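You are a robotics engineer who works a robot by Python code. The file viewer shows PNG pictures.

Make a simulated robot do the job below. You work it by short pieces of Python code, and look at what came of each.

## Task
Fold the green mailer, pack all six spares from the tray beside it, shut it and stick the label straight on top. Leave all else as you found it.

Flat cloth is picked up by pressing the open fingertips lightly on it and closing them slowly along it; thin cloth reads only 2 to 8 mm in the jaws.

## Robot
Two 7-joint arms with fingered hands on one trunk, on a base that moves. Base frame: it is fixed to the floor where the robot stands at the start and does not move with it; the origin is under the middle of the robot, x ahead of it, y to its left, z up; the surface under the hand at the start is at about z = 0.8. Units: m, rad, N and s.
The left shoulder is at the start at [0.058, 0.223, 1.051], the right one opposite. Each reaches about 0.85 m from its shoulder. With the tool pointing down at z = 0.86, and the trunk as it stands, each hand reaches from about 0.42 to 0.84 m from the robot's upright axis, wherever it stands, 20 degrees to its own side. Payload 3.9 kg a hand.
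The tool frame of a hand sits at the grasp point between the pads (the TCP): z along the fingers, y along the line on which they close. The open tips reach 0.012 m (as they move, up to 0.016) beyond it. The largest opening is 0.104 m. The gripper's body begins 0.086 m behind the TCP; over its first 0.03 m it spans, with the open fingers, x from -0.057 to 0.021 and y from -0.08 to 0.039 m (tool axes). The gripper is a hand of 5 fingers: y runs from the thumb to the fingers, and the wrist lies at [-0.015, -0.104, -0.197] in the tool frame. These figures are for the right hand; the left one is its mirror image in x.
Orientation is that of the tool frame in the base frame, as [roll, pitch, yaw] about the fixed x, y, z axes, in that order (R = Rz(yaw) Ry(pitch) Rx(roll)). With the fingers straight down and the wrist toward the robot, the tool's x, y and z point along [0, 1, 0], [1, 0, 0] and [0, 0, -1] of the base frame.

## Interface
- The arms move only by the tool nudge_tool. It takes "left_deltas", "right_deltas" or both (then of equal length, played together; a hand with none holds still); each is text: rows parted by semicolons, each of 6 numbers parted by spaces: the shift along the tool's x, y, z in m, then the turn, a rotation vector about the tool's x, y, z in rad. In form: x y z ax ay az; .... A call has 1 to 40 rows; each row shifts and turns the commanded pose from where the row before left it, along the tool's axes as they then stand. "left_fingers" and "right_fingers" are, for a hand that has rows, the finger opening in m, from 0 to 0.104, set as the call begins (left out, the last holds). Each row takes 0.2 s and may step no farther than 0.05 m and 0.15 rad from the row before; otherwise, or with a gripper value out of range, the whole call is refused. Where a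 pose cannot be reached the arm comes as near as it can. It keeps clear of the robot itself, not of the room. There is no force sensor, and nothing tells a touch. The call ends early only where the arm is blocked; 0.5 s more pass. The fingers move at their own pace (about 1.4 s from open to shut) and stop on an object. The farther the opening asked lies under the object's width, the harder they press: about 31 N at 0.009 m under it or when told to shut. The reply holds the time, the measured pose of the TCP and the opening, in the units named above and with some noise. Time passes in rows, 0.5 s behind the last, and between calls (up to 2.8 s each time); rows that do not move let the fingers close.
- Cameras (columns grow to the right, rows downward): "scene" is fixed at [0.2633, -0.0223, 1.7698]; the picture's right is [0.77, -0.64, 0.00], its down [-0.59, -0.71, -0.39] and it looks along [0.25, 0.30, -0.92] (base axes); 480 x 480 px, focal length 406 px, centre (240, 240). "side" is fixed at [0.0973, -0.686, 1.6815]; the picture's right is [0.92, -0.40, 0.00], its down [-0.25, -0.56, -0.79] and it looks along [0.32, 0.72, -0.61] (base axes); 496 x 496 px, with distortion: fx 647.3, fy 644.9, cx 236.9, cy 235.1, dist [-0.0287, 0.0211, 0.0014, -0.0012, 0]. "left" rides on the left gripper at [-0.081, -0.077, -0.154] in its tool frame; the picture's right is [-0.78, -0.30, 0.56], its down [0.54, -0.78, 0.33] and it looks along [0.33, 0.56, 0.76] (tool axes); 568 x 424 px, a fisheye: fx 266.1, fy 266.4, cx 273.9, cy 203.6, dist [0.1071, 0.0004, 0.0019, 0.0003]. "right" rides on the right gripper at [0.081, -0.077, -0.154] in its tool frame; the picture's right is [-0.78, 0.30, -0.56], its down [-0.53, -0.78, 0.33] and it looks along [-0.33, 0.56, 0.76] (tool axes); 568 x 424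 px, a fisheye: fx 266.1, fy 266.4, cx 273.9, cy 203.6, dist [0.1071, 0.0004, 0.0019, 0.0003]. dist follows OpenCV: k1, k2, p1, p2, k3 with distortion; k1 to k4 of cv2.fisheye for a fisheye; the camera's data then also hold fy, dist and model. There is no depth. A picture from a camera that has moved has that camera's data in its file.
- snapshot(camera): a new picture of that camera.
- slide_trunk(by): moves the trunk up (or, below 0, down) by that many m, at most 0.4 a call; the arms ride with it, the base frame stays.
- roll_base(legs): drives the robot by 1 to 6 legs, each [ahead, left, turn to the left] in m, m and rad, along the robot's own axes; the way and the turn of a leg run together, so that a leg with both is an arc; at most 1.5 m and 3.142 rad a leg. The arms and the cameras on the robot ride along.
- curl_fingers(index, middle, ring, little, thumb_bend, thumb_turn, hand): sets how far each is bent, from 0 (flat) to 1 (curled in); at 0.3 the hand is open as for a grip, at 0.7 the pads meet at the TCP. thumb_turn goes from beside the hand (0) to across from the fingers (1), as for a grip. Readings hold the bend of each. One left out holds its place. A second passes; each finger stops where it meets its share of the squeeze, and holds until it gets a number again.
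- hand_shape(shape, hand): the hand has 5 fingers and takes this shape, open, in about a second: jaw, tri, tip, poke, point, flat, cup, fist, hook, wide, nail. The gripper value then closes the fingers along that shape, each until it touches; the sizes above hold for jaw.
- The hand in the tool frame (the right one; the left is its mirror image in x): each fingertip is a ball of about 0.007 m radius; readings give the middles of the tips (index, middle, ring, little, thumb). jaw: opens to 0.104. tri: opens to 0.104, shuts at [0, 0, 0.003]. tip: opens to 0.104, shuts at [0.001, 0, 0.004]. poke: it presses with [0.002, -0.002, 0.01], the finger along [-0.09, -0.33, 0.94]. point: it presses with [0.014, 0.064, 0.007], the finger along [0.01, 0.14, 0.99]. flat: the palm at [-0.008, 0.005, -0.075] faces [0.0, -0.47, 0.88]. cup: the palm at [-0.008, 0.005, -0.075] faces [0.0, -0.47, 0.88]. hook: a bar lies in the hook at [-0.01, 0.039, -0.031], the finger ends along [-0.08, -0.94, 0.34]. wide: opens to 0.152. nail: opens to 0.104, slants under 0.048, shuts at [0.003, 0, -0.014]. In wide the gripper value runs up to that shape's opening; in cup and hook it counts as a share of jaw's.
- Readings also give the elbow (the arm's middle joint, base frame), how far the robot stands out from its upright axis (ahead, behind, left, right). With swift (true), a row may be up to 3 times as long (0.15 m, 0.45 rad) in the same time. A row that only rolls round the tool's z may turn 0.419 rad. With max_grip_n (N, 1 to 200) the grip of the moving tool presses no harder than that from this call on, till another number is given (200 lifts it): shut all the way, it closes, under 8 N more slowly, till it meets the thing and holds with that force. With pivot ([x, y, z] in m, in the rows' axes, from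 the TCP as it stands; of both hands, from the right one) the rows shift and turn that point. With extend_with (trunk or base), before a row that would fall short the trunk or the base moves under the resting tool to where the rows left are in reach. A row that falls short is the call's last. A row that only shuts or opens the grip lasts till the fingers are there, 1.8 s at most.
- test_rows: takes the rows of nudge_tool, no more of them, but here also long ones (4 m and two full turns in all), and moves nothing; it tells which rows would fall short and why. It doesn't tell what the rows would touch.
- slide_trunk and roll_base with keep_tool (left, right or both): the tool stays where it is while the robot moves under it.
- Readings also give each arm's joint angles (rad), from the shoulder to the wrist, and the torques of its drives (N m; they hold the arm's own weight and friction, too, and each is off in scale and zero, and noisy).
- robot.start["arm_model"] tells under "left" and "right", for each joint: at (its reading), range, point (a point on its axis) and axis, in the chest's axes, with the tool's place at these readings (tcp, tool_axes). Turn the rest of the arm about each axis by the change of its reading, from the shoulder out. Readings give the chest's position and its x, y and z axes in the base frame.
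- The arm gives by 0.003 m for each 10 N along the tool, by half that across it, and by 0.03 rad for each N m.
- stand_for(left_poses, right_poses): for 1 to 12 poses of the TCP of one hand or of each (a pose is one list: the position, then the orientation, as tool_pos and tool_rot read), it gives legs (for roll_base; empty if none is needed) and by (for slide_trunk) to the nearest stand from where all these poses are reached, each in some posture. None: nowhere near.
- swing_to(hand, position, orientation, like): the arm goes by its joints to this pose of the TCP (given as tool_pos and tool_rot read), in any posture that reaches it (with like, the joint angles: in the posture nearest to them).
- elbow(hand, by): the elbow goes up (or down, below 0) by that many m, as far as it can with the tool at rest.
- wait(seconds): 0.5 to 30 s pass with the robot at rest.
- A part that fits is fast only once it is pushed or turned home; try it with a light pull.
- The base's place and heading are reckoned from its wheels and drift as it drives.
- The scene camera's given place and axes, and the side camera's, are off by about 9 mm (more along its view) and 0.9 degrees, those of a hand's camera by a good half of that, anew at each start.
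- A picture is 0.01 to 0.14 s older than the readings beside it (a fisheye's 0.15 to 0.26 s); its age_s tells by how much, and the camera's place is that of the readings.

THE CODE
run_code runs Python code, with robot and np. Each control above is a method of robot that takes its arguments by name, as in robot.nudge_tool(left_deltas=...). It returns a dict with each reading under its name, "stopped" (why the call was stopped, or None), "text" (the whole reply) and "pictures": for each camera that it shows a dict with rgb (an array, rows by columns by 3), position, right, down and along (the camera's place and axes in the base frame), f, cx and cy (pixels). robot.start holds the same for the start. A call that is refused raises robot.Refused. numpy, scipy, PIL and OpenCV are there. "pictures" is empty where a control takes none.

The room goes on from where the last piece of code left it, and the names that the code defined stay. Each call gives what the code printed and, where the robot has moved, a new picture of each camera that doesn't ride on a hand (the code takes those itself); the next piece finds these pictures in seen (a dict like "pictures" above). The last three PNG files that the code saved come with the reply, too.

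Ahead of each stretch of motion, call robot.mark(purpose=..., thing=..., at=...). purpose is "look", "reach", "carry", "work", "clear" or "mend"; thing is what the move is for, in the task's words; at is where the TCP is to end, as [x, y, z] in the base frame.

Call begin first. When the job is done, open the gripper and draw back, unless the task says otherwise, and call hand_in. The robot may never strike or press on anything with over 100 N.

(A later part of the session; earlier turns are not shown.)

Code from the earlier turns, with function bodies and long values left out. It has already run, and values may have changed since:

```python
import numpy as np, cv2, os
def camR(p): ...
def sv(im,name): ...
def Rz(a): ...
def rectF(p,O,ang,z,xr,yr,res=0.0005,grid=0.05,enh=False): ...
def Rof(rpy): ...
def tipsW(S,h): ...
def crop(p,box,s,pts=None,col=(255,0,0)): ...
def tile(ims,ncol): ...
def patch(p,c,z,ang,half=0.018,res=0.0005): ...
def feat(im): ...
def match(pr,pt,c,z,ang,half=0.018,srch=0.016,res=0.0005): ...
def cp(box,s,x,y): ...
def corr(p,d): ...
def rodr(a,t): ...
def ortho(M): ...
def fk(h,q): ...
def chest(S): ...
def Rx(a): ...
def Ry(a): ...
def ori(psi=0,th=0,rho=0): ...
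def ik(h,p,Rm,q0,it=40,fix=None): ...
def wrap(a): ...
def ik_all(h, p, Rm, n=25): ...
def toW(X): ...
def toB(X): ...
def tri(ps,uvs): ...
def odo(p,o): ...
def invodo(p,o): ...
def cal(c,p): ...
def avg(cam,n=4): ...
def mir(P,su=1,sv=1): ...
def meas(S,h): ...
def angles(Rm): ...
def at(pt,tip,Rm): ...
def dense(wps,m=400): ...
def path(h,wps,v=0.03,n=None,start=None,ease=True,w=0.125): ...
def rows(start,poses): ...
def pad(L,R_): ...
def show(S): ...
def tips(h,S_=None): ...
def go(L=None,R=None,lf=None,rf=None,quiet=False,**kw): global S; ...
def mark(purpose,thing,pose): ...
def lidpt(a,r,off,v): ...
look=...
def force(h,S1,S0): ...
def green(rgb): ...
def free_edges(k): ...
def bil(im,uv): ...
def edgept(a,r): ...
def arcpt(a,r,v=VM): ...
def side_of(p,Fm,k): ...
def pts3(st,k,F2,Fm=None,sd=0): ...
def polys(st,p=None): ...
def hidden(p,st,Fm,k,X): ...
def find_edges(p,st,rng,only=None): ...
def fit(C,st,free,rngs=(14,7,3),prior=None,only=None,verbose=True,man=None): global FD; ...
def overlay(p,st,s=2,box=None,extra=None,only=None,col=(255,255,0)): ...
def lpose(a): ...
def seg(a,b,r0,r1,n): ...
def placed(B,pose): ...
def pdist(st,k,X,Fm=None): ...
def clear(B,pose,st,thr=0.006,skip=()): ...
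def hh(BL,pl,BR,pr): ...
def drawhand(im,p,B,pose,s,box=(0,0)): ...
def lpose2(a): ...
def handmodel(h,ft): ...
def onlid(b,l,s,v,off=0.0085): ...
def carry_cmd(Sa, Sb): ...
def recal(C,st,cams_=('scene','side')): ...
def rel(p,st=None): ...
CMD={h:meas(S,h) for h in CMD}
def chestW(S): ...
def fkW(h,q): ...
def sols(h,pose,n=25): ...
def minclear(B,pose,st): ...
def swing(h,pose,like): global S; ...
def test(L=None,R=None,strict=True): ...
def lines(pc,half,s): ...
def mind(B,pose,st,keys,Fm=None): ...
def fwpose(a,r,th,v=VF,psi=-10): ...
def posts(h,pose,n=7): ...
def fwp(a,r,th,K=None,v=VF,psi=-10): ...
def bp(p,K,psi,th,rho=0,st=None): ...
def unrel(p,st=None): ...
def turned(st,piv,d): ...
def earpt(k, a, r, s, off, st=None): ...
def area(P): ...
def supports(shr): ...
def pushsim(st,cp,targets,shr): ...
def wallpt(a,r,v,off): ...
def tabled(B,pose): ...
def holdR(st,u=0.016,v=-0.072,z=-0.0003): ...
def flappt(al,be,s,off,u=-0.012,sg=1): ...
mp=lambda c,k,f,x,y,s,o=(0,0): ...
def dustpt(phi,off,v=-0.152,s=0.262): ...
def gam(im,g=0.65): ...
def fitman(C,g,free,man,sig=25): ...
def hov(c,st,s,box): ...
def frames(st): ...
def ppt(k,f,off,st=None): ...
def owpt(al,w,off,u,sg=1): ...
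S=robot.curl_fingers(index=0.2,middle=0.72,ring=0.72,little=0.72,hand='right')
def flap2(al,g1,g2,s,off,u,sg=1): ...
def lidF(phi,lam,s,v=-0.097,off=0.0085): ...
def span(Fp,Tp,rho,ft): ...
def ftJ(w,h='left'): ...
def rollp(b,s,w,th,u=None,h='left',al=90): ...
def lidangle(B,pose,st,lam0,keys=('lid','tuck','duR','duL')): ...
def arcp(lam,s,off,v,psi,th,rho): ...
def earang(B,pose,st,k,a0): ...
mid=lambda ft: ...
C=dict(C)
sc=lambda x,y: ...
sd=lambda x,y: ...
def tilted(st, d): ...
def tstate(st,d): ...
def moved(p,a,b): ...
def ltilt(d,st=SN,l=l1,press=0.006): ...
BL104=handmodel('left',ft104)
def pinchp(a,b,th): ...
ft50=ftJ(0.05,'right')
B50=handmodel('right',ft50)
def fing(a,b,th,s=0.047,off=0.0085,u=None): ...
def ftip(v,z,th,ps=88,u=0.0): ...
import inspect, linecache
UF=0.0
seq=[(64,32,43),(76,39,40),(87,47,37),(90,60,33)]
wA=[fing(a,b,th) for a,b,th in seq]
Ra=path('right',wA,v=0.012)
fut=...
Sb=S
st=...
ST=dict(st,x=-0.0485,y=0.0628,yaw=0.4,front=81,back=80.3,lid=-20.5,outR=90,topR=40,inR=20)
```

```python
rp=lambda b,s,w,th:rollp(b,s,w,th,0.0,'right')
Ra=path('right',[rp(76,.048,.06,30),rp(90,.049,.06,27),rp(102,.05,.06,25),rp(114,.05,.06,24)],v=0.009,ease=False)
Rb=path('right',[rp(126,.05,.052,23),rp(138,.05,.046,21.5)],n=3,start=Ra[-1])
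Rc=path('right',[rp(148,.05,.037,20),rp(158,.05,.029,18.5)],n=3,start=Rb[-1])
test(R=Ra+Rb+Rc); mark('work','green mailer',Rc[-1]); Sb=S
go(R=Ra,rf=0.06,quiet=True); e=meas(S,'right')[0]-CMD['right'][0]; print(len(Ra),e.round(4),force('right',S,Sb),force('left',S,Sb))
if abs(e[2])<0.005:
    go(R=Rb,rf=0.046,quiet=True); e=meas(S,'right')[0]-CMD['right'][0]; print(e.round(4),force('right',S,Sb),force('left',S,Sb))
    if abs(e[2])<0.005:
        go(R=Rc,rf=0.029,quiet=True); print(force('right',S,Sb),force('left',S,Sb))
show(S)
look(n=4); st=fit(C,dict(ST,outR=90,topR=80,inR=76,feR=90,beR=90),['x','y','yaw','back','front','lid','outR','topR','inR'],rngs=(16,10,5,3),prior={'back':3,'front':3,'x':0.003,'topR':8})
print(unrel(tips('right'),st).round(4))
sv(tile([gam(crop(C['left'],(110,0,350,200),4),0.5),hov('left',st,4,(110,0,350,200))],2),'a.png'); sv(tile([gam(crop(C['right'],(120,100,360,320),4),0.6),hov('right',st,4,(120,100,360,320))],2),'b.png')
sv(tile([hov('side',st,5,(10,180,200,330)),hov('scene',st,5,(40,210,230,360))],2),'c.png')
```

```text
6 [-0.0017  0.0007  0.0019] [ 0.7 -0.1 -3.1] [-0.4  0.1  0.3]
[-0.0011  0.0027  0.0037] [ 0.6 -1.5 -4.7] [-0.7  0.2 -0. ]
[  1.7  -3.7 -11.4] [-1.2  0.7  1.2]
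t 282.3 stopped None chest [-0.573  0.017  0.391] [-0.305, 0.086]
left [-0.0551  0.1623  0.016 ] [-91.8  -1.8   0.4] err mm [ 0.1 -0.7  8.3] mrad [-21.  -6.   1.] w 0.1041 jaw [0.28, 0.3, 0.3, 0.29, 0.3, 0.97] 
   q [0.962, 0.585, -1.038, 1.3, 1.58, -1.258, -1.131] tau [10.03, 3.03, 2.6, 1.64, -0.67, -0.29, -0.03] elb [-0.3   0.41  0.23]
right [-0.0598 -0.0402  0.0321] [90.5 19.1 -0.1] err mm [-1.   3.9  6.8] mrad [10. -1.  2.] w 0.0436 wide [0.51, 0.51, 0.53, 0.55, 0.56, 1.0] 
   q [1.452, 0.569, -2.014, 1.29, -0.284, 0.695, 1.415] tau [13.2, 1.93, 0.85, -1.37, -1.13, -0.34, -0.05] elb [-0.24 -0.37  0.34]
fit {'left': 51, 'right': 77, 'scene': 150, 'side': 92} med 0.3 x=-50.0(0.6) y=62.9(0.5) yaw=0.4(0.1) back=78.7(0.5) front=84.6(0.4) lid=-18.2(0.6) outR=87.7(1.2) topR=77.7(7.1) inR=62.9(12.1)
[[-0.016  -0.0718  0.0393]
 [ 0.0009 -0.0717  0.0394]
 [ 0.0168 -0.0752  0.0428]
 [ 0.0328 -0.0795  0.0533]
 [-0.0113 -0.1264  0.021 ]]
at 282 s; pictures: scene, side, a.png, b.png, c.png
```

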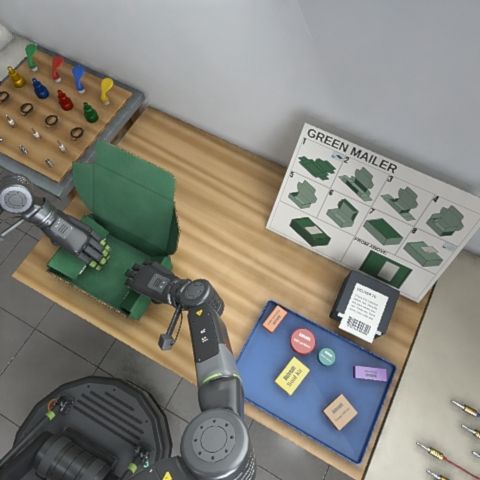

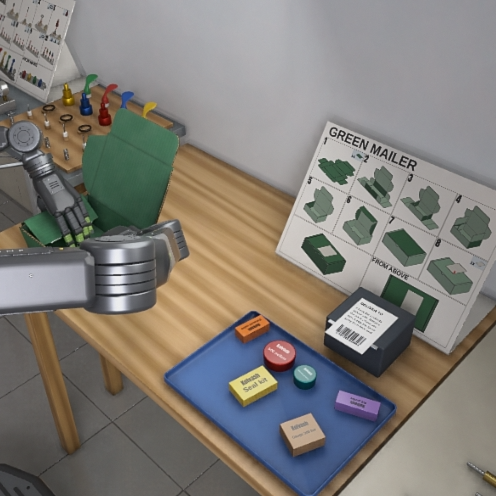

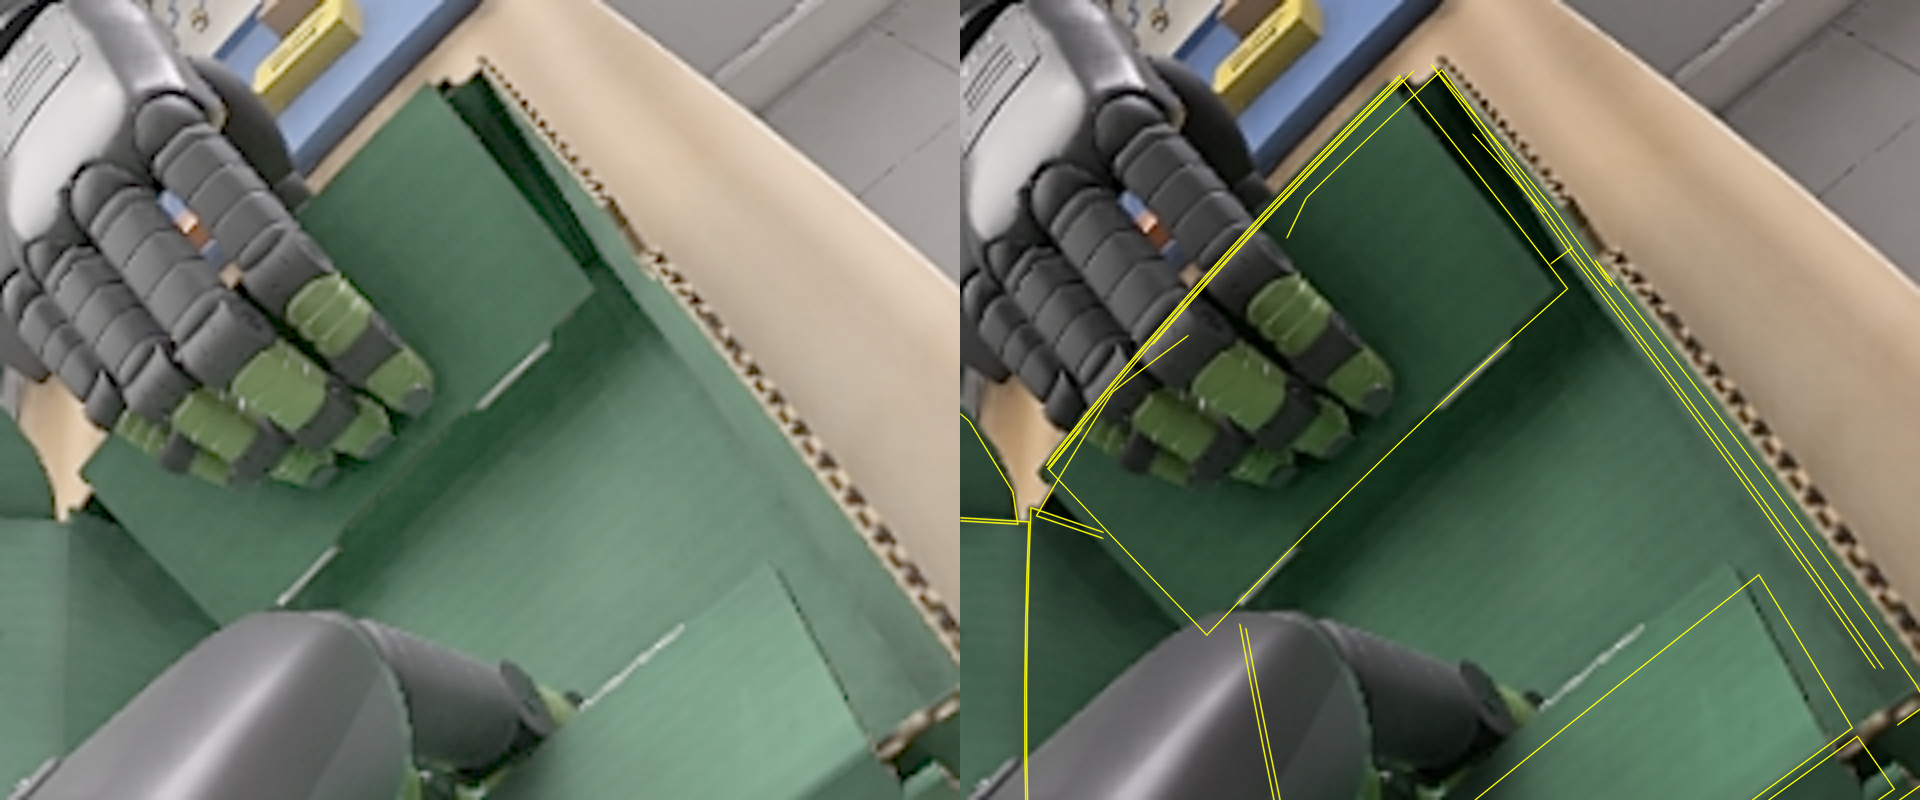

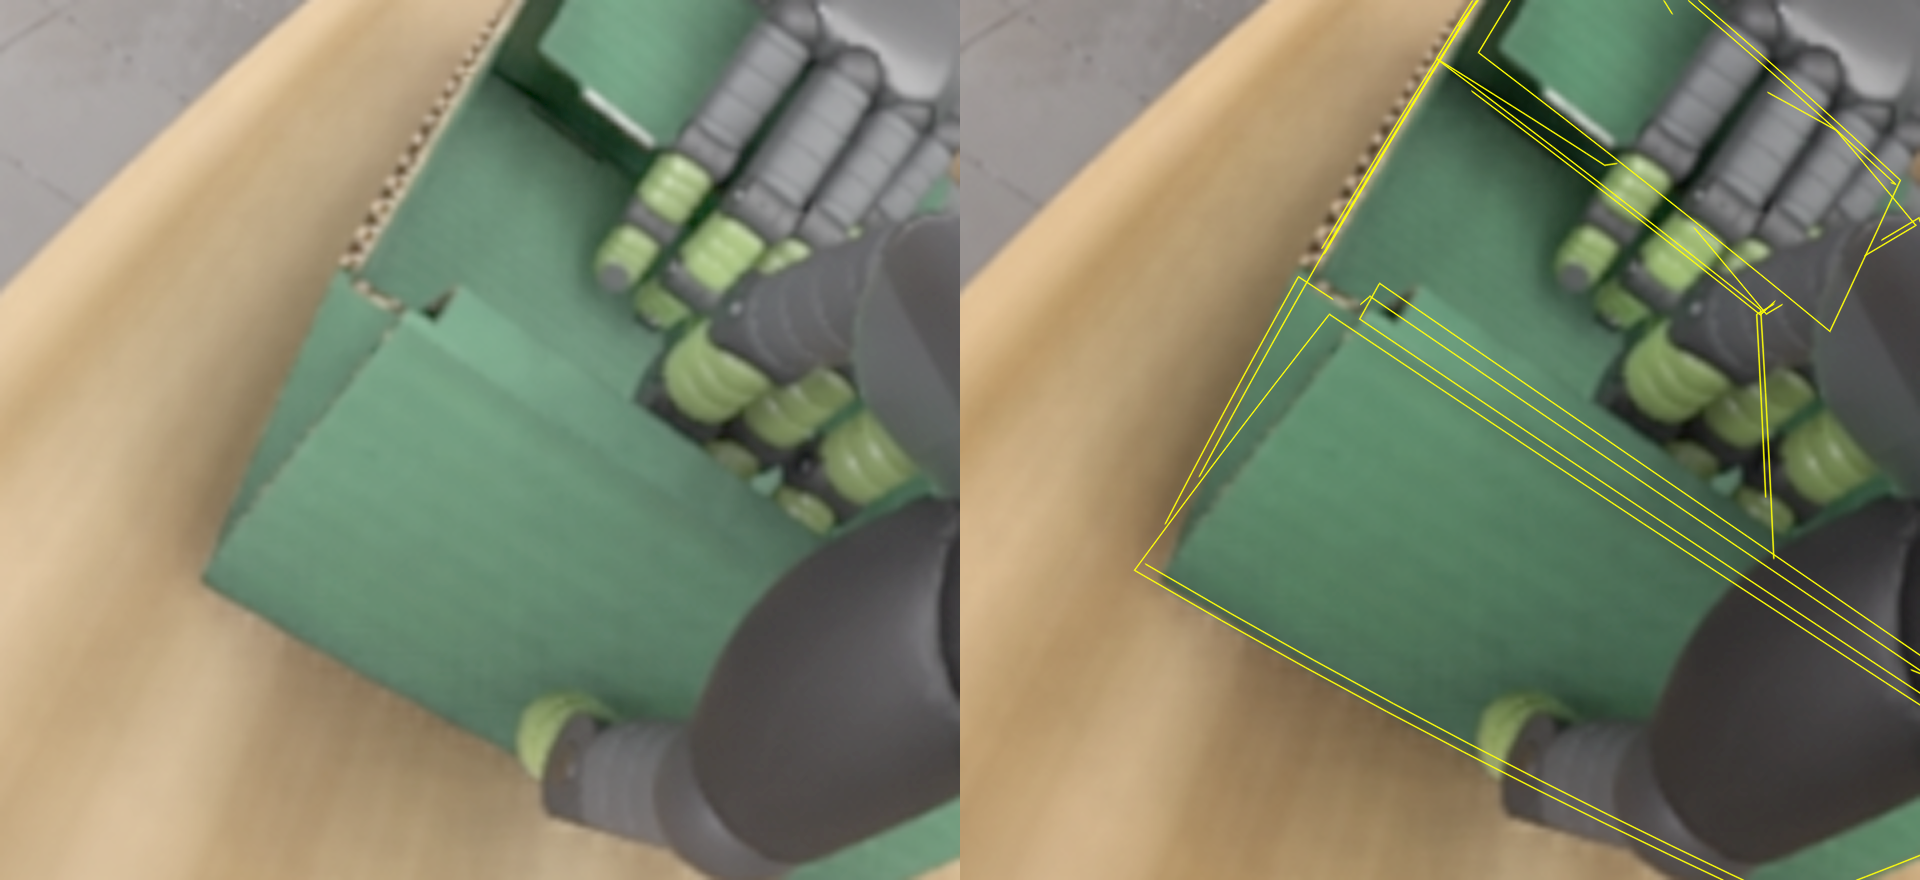

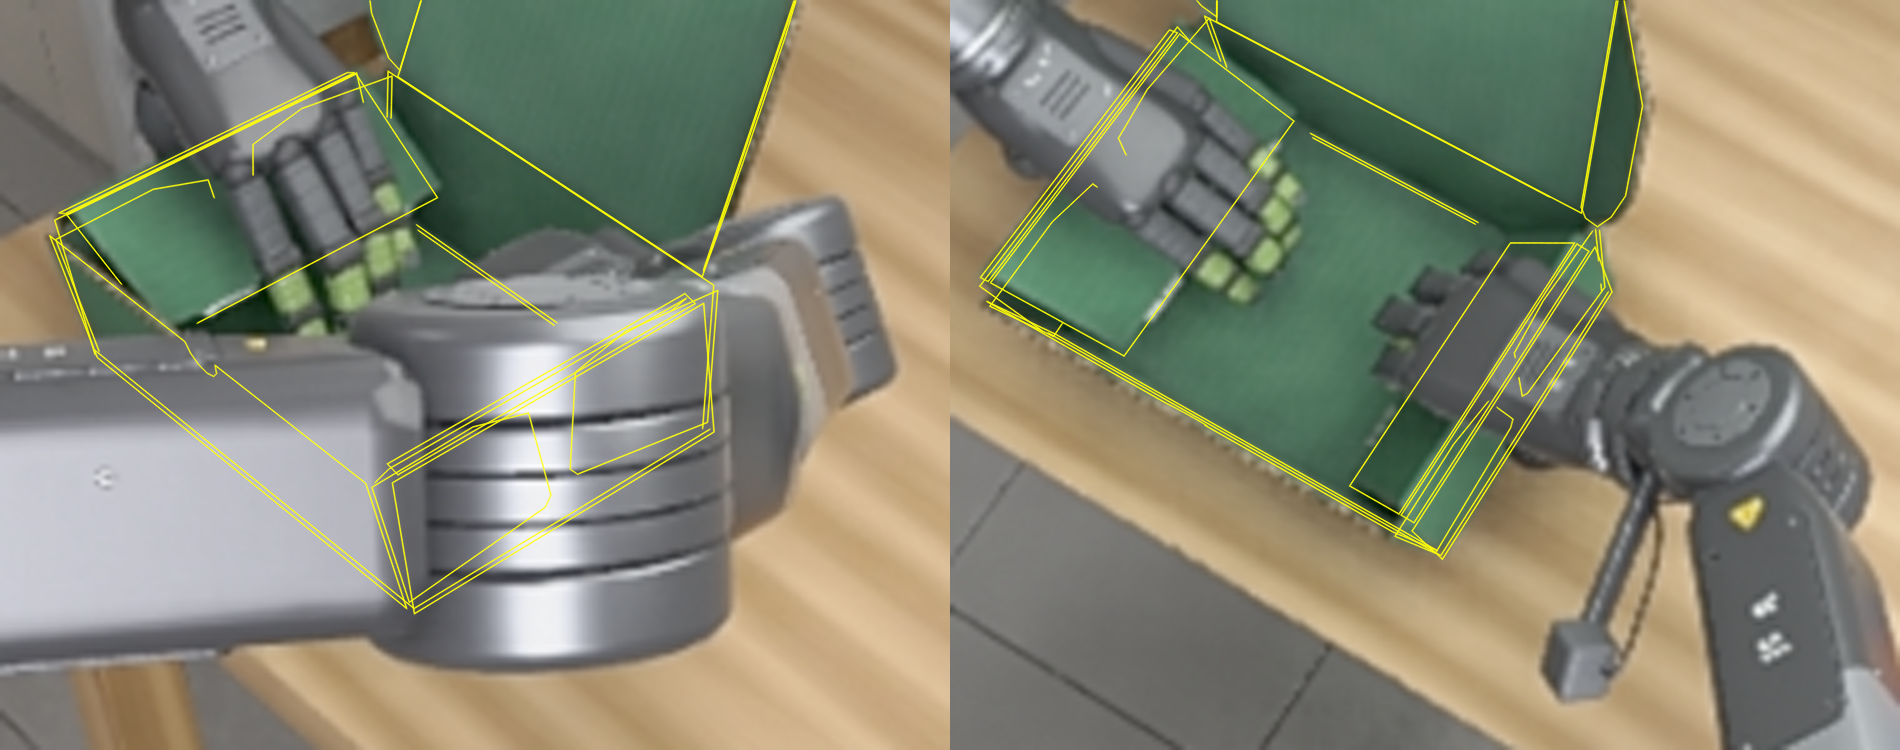

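```python
print(S['text'])
C8={c:cal(c,avg(c,10)) for c in('left','right')}
sv(gam(crop(C8['right'],(160,140,300,260),12),0.6),'a.png')
sv(tile([gam(crop(C8['left'],(200,5,280,85),11),0.5),gam(crop(C8['left'],(110,90,190,170),11),0.5)],2),'b.png')
sv(gam(crop(C8['right'],(0,0,568,424),2),0.7),'c.png')
```

```text
time: 282.3
left_tool_pos: [0.1889, 0.508, 0.817]
left_tool_rot: [-3.11, -0.007, 0.341]
left_gripper_width: 0.1041
left_shape: jaw
left_bend: [0.28, 0.3, 0.3, 0.29, 0.3, 0.97]
left_fingertips: [[-0.0063, 0.0607, 0.0013], [0.0113, 0.0598, 0.0038], [0.0281, 0.0607, 0.0], [0.0433, 0.0583, -0.0197], [-0.0001, -0.0591, 0.0015]]
left_joint angles: [0.962, 0.585, -1.038, 1.3, 1.58, -1.258, -1.131]
left_joint torques: [10.03, 3.03, 2.6, 1.64, -0.67, -0.29, -0.03]
left_elbow: [-0.1295, 0.6456, 1.0304]
right_tool_pos: [0.2583, 0.3177, 0.8331]
right_tool_rot: [2.809, 0.001, -2.76]
right_gripper_width: 0.0436
right_shape: wide
right_bend: [0.51, 0.51, 0.53, 0.55, 0.56, 1.0]
right_fingertips: [[0.0054, 0.0319, 0.0034], [-0.0115, 0.032, 0.0033], [-0.0274, 0.0298, -0.001], [-0.0434, 0.0291, -0.0123], [0.0009, -0.0257, 0.0029]]
right_joint angles: [1.452, 0.569, -2.014, 1.29, -0.284, 0.695, 1.415]
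right_joint torques: [13.2, 1.93, 0.85, -1.37, -1.13, -0.34, -0.05]
right_elbow: [0.205, -0.0527, 1.1428]
right joints allow a turn about the tool's z of: [4.189, -6.283]
trunk travel left (down, up): [-0.305, 0.086]
robot x, y, heading: [-0.2201, 0.1895, 0.38]
stands out: [0.564, 0.364, 0.47, 0.462]
chest position: [-0.24, 0.1837, 1.1919]
chest axes: [[0.9277, 0.3724, -0.0275], [-0.3726, 0.928, -0.0007], [0.0253, 0.0109, 0.9996]]
at 282 s; pictures: a.png, b.png, c.png
```

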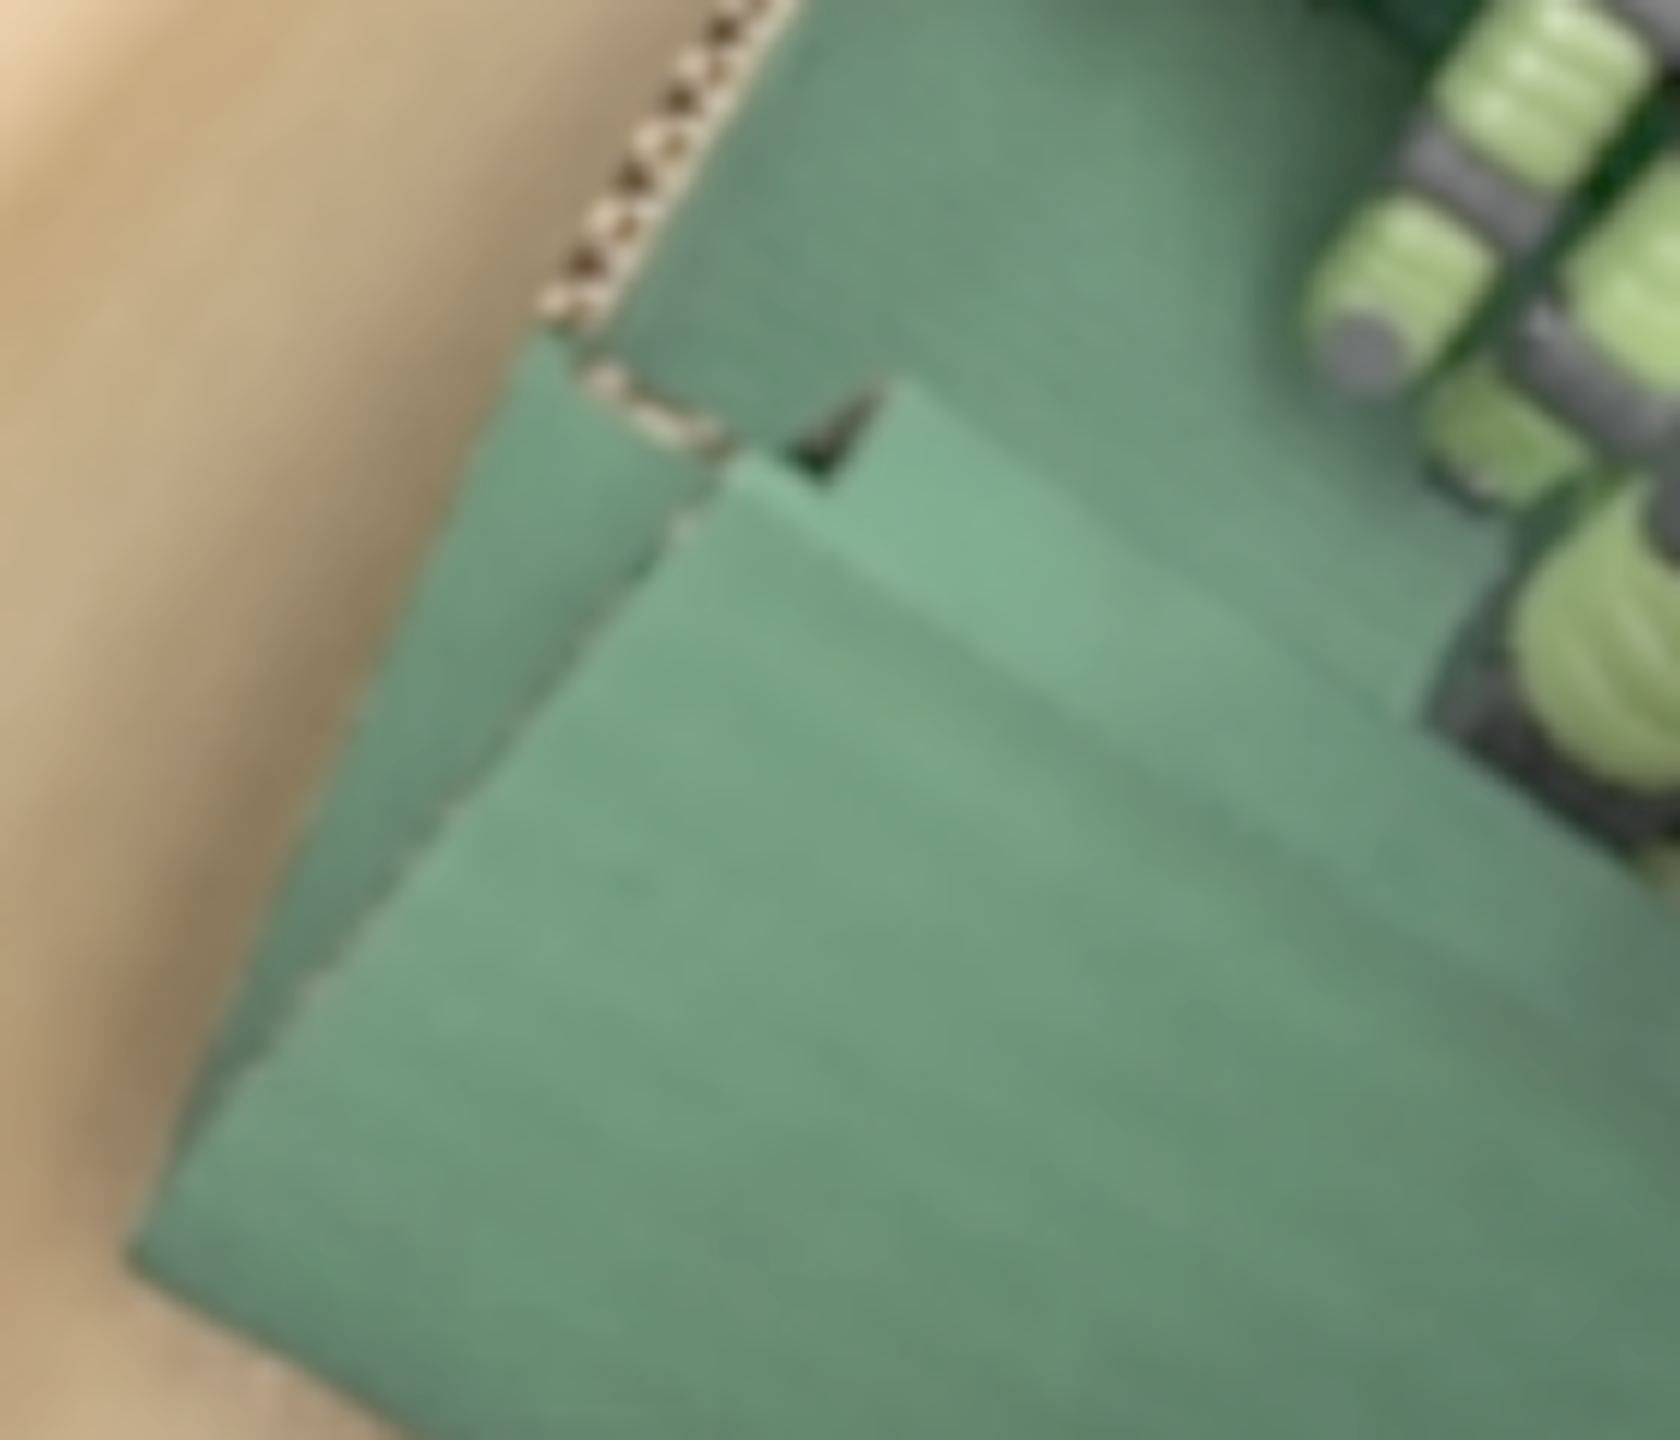

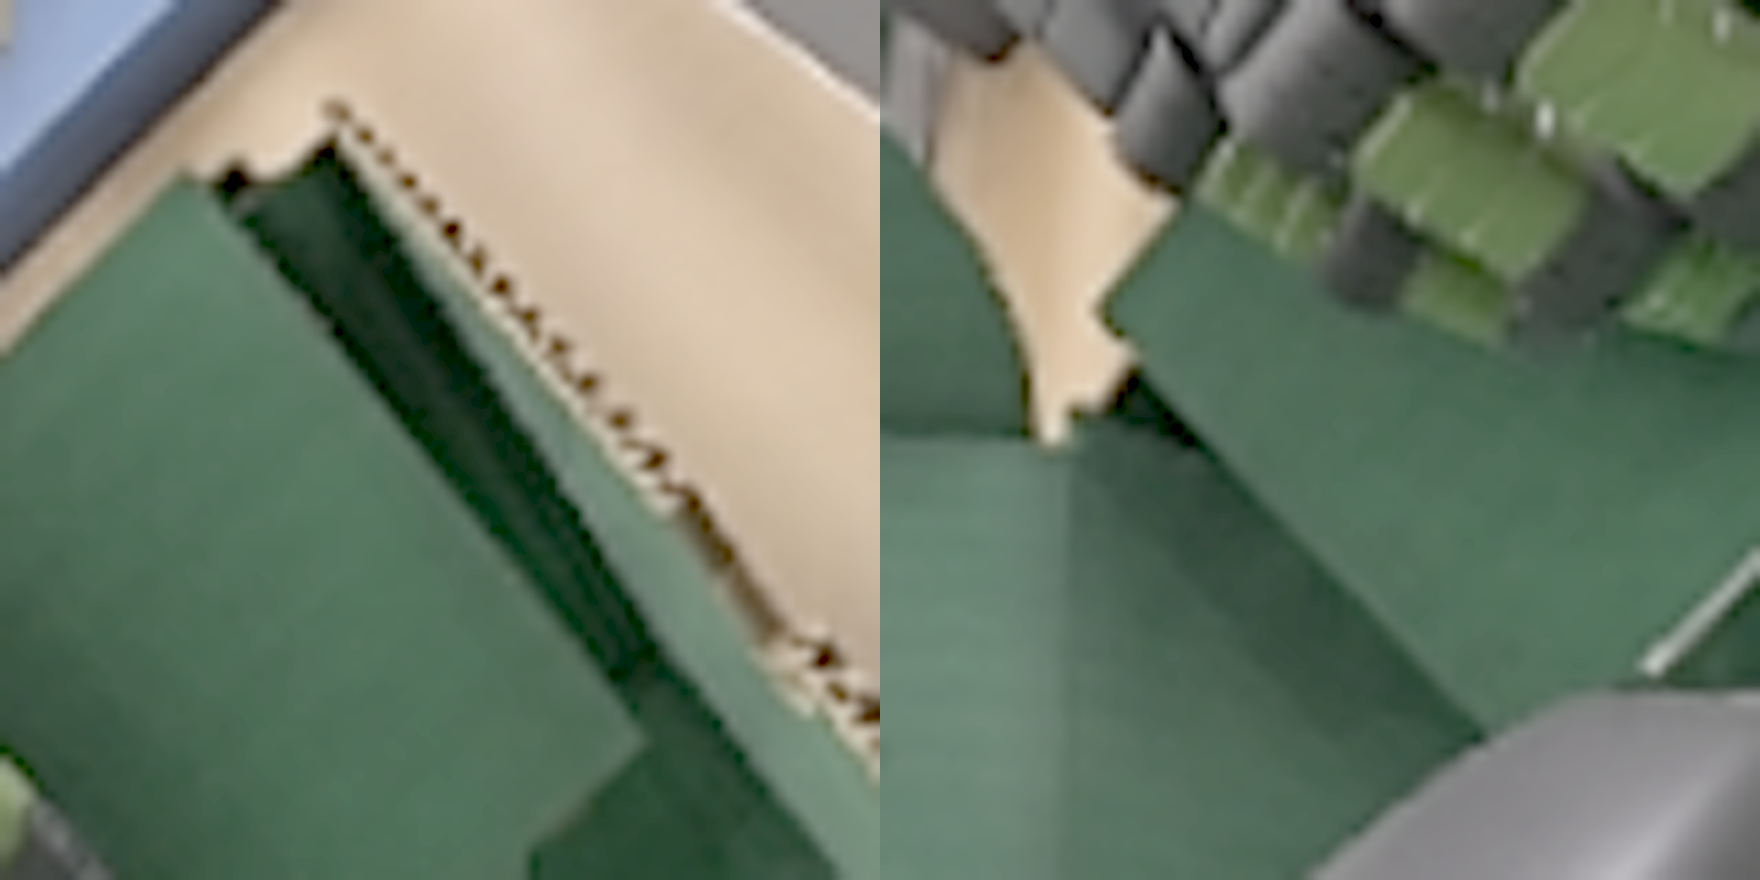

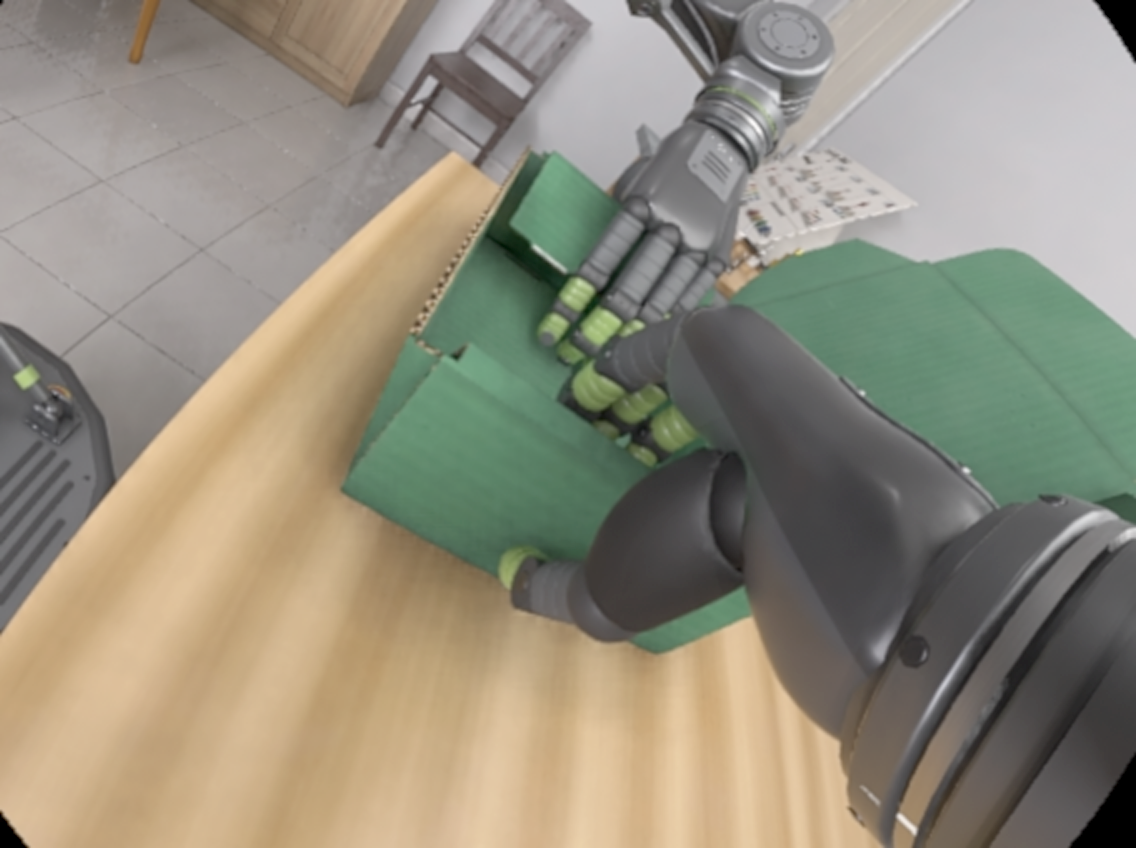

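```python
ST=dict(st,x=-0.0485,y=0.0628,yaw=0.4,front=81,back=80.7,lid=-20.5,outR=89,topR=50,inR=91)
ft60=ftJ(0.06); BL60=handmodel('left',ft60); ftL=ftJ(0.104)
def ltcp(v,z,th,u=-0.008,ps=-90): return bp((u,v,z),(0,0,0),ps,th)
def ltip(v,z,th,ft=ft60,u=0.0,ps=-90): return bp((u,v,z),ft[1],ps,th)
print(unrel(CMD['left'][0]),unrel(meas(S,'left')[0]))
wL=[ltcp(0.0995,0.024,-2,-0.0065,-92),ltcp(0.104,0.05,2,-0.007,-91),ltcp(0.122,0.088,12),ltcp(0.148,0.118,25),ltcp(0.178,0.118,34)]
La=path('left',wL,v=0.018)
def flapstate(B,pose,a0,b0):
    # least-energy flap pose clear of the hand, near the last one
    best=None
    for a in np.arange(max(40,a0-16),min(90,a0+6)+.1,2):
        for b in np.arange(max(80,b0-24),b0+8.1,4):
            s2=dict(ST,outL=a,topL=b/2,inL=b/2); E=(a-43)**2+(b-84)**2/2
            if (best is None or E<best[0]) and mind(B,pose,s2,('outL','topL','inL'))[0]>-0.002: best=(E,a,b)
    return best
a,b=86,125
for p in La:
    r=flapstate(BL104,p,a,b)
    if r: a,b=r[1:]
    print(unrel(p[0]+p[1]@ftL[1]).round(3),unrel(p[0]+p[1]@ftL[4]).round(3),r and r[1:],clear(BL104,p,dict(ST,outL=a,topL=b/2,inL=b/2),0.002))
fut=[ltip(0.146,0.102,38),ltip(0.103,0.086,28),ltip(0.062,0.07,25)]
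test(L=La+path('left',fut,start=La[-1],v=0.02),strict=False)
```

```text
[-0.00601377  0.10023427  0.00768234] [-0.00589805  0.09950142  0.016     ]
[0.003 0.041 0.007] [-0.004  0.16   0.014] None ['index_tip/base -1', 'middle_tip/table 0', 'middle_tip/base -2', 'ring_tip/base 2', 'thumb/outL -7', 'thumb/topL -7', 'thumb/inL -4']
[0.002 0.04  0.021] [-0.005  0.16   0.026] (np.float64(82.0), np.float64(109.0)) ['index/inL -1', 'middle/inL 1', 'ring/inL 2', 'little/inL 1', 'thumb/outL -1', 'thumb/topL -1', 'thumb/inL 1']
[0.003 0.043 0.04 ] [-0.006  0.162  0.04 ] (np.float64(68.0), np.float64(93.0)) ['index/inL -1', 'middle/inL -0', 'ring/inL 1', 'little/inL 1', 'thumb/outL -1', 'thumb/topL -2', 'thumb/inL -1']
[0.003 0.048 0.06 ] [-0.006  0.167  0.053] (np.float64(58.0), np.float64(84.0)) ['thumb/topL -2', 'thumb/inL -2']
[0.003 0.055 0.079] [-0.007  0.173  0.065] (np.float64(44.0), np.float64(88.0)) ['thumb_tip/topL 0', 'thumb_tip/inL -2']
[0.003 0.064 0.098] [-0.008  0.181  0.074] (np.float64(42.0), np.float64(84.0)) []
[0.003 0.074 0.118] [-0.008  0.188  0.084] (np.float64(42.0), np.float64(84.0)) []
[0.003 0.087 0.136] [-0.008  0.197  0.091] (np.float64(42.0), np.float64(84.0)) []
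[0.003 0.106 0.143] [-0.008  0.211  0.087] (np.float64(42.0), np.float64(84.0)) []
[0.003 0.12  0.146] [-0.008  0.222  0.084] (np.float64(42.0), np.float64(84.0)) []
[0.003 0.127 0.148] [-0.008  0.227  0.083] (np.float64(42.0), np.float64(84.0)) []
every row is in reach
at 282 s; pictures: scene, side
```

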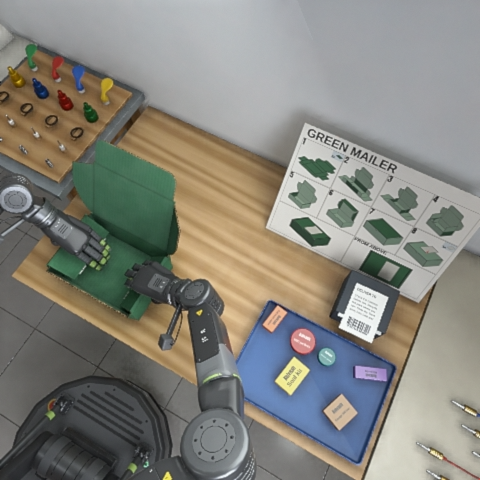

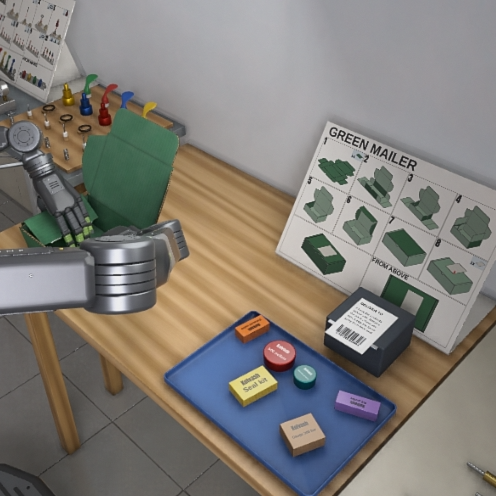

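```python
rm=meas(S,'right'); r1=(rm[0]+[0.001,-0.0005,-0.0045],CMD['right'][1])
Ra=path('right',[r1],n=2)
wL=[ltcp(0.0995,0.024,-2,-0.0065,-92),ltcp(0.104,0.05,2,-0.007,-91),ltcp(0.122,0.088,12),ltcp(0.146,0.114,25),ltcp(0.172,0.113,34)]
La=path('left',wL,v=0.018)
test(L=La,R=Ra); mark('reach','green mailer',La[-1]); Sb=S; go(L=La,R=Ra)
look(n=4); st=fit(C,dict(ST,outL=44,topL=42,inL=42,feL=78,beL=78),['x','y','yaw','back','front','lid','outL','topL','inL','inR','feL','beL'],rngs=(24,14,7,3),prior={'back':3,'front':3,'x':0.003,'topL':6,'feL':6,'beL':6})
print(flap2(st['outL'],st['topL'],st['inL'],0.0693,0,0,1).round(4),unrel(tips('left'),st).round(3),unrel(tips('right'),st).round(4))
sv(hov('left',st,2,None),'a.png'); sv(tile([gam(crop(C['right'],(170,30,370,230),5),0.6),hov('right',st,5,(170,30,370,230))],2),'b.png')
sv(tile([hov('side',st,5,(0,150,190,300)),hov('scene',st,5,(10,190,200,340))],2),'c.png')
```

```text
t 285.0 stopped None chest [-0.571  0.016  0.389] [-0.305, 0.086]
left [-0.0589  0.2349  0.1146] [-89.3  34.2  -0.1] err mm [-1.2  0.2  1.6] mrad [-3.  2.  3.] w 0.1006 jaw [0.32, 0.3, 0.3, 0.29, 0.3, 0.97] 
   q [0.812, 0.745, -0.656, 1.148, 2.183, -1.454, -1.499] tau [13.97, 6.17, 5.6, 3.98, 1.07, 0.1, 0.06] elb [-0.35  0.45  0.22]
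right [-0.0603 -0.0392  0.0328] [90.3 18.5  0. ] err mm [-1.5  1.5  5.2] mrad [ 1.  0. -1.] w 0.0396 wide [0.54, 0.53, 0.55, 0.58, 0.56, 1.0] 
   q [1.464, 0.571, -2.025, 1.307, -0.291, 0.681, 1.428] tau [14.96, -0.51, 3.12, 0.18, -0.04, 0.15, 0.03] elb [-0.25 -0.37  0.34]
fit {'left': 54, 'right': 103, 'scene': 163, 'side': 110} med 0.25 x=-47.5(0.7) y=63.1(0.6) yaw=0.4(0.1) back=80.5(0.5) front=83.1(0.5) lid=-20.0(0.7) outL=15.7(1.8) topL=42.3(5.8) inL=73.8(5.7) inR=91.0(25.0) feL=81.1(2.1) beL=82.7(1.8)
[0.     0.1447 0.0767] [[-0.017  0.123  0.144]
 [ 0.001  0.122  0.145]
 [ 0.018  0.122  0.149]
 [ 0.033  0.135  0.164]
 [-0.01   0.221  0.08 ]] [[-0.019  -0.0743  0.0379]
 [-0.0025 -0.0734  0.0385]
 [ 0.0138 -0.0766  0.0416]
 [ 0.0287 -0.0818  0.0518]
 [-0.0133 -0.1231  0.0236]]
at 285 s; pictures: scene, side, a.png, b.png, c.png
```

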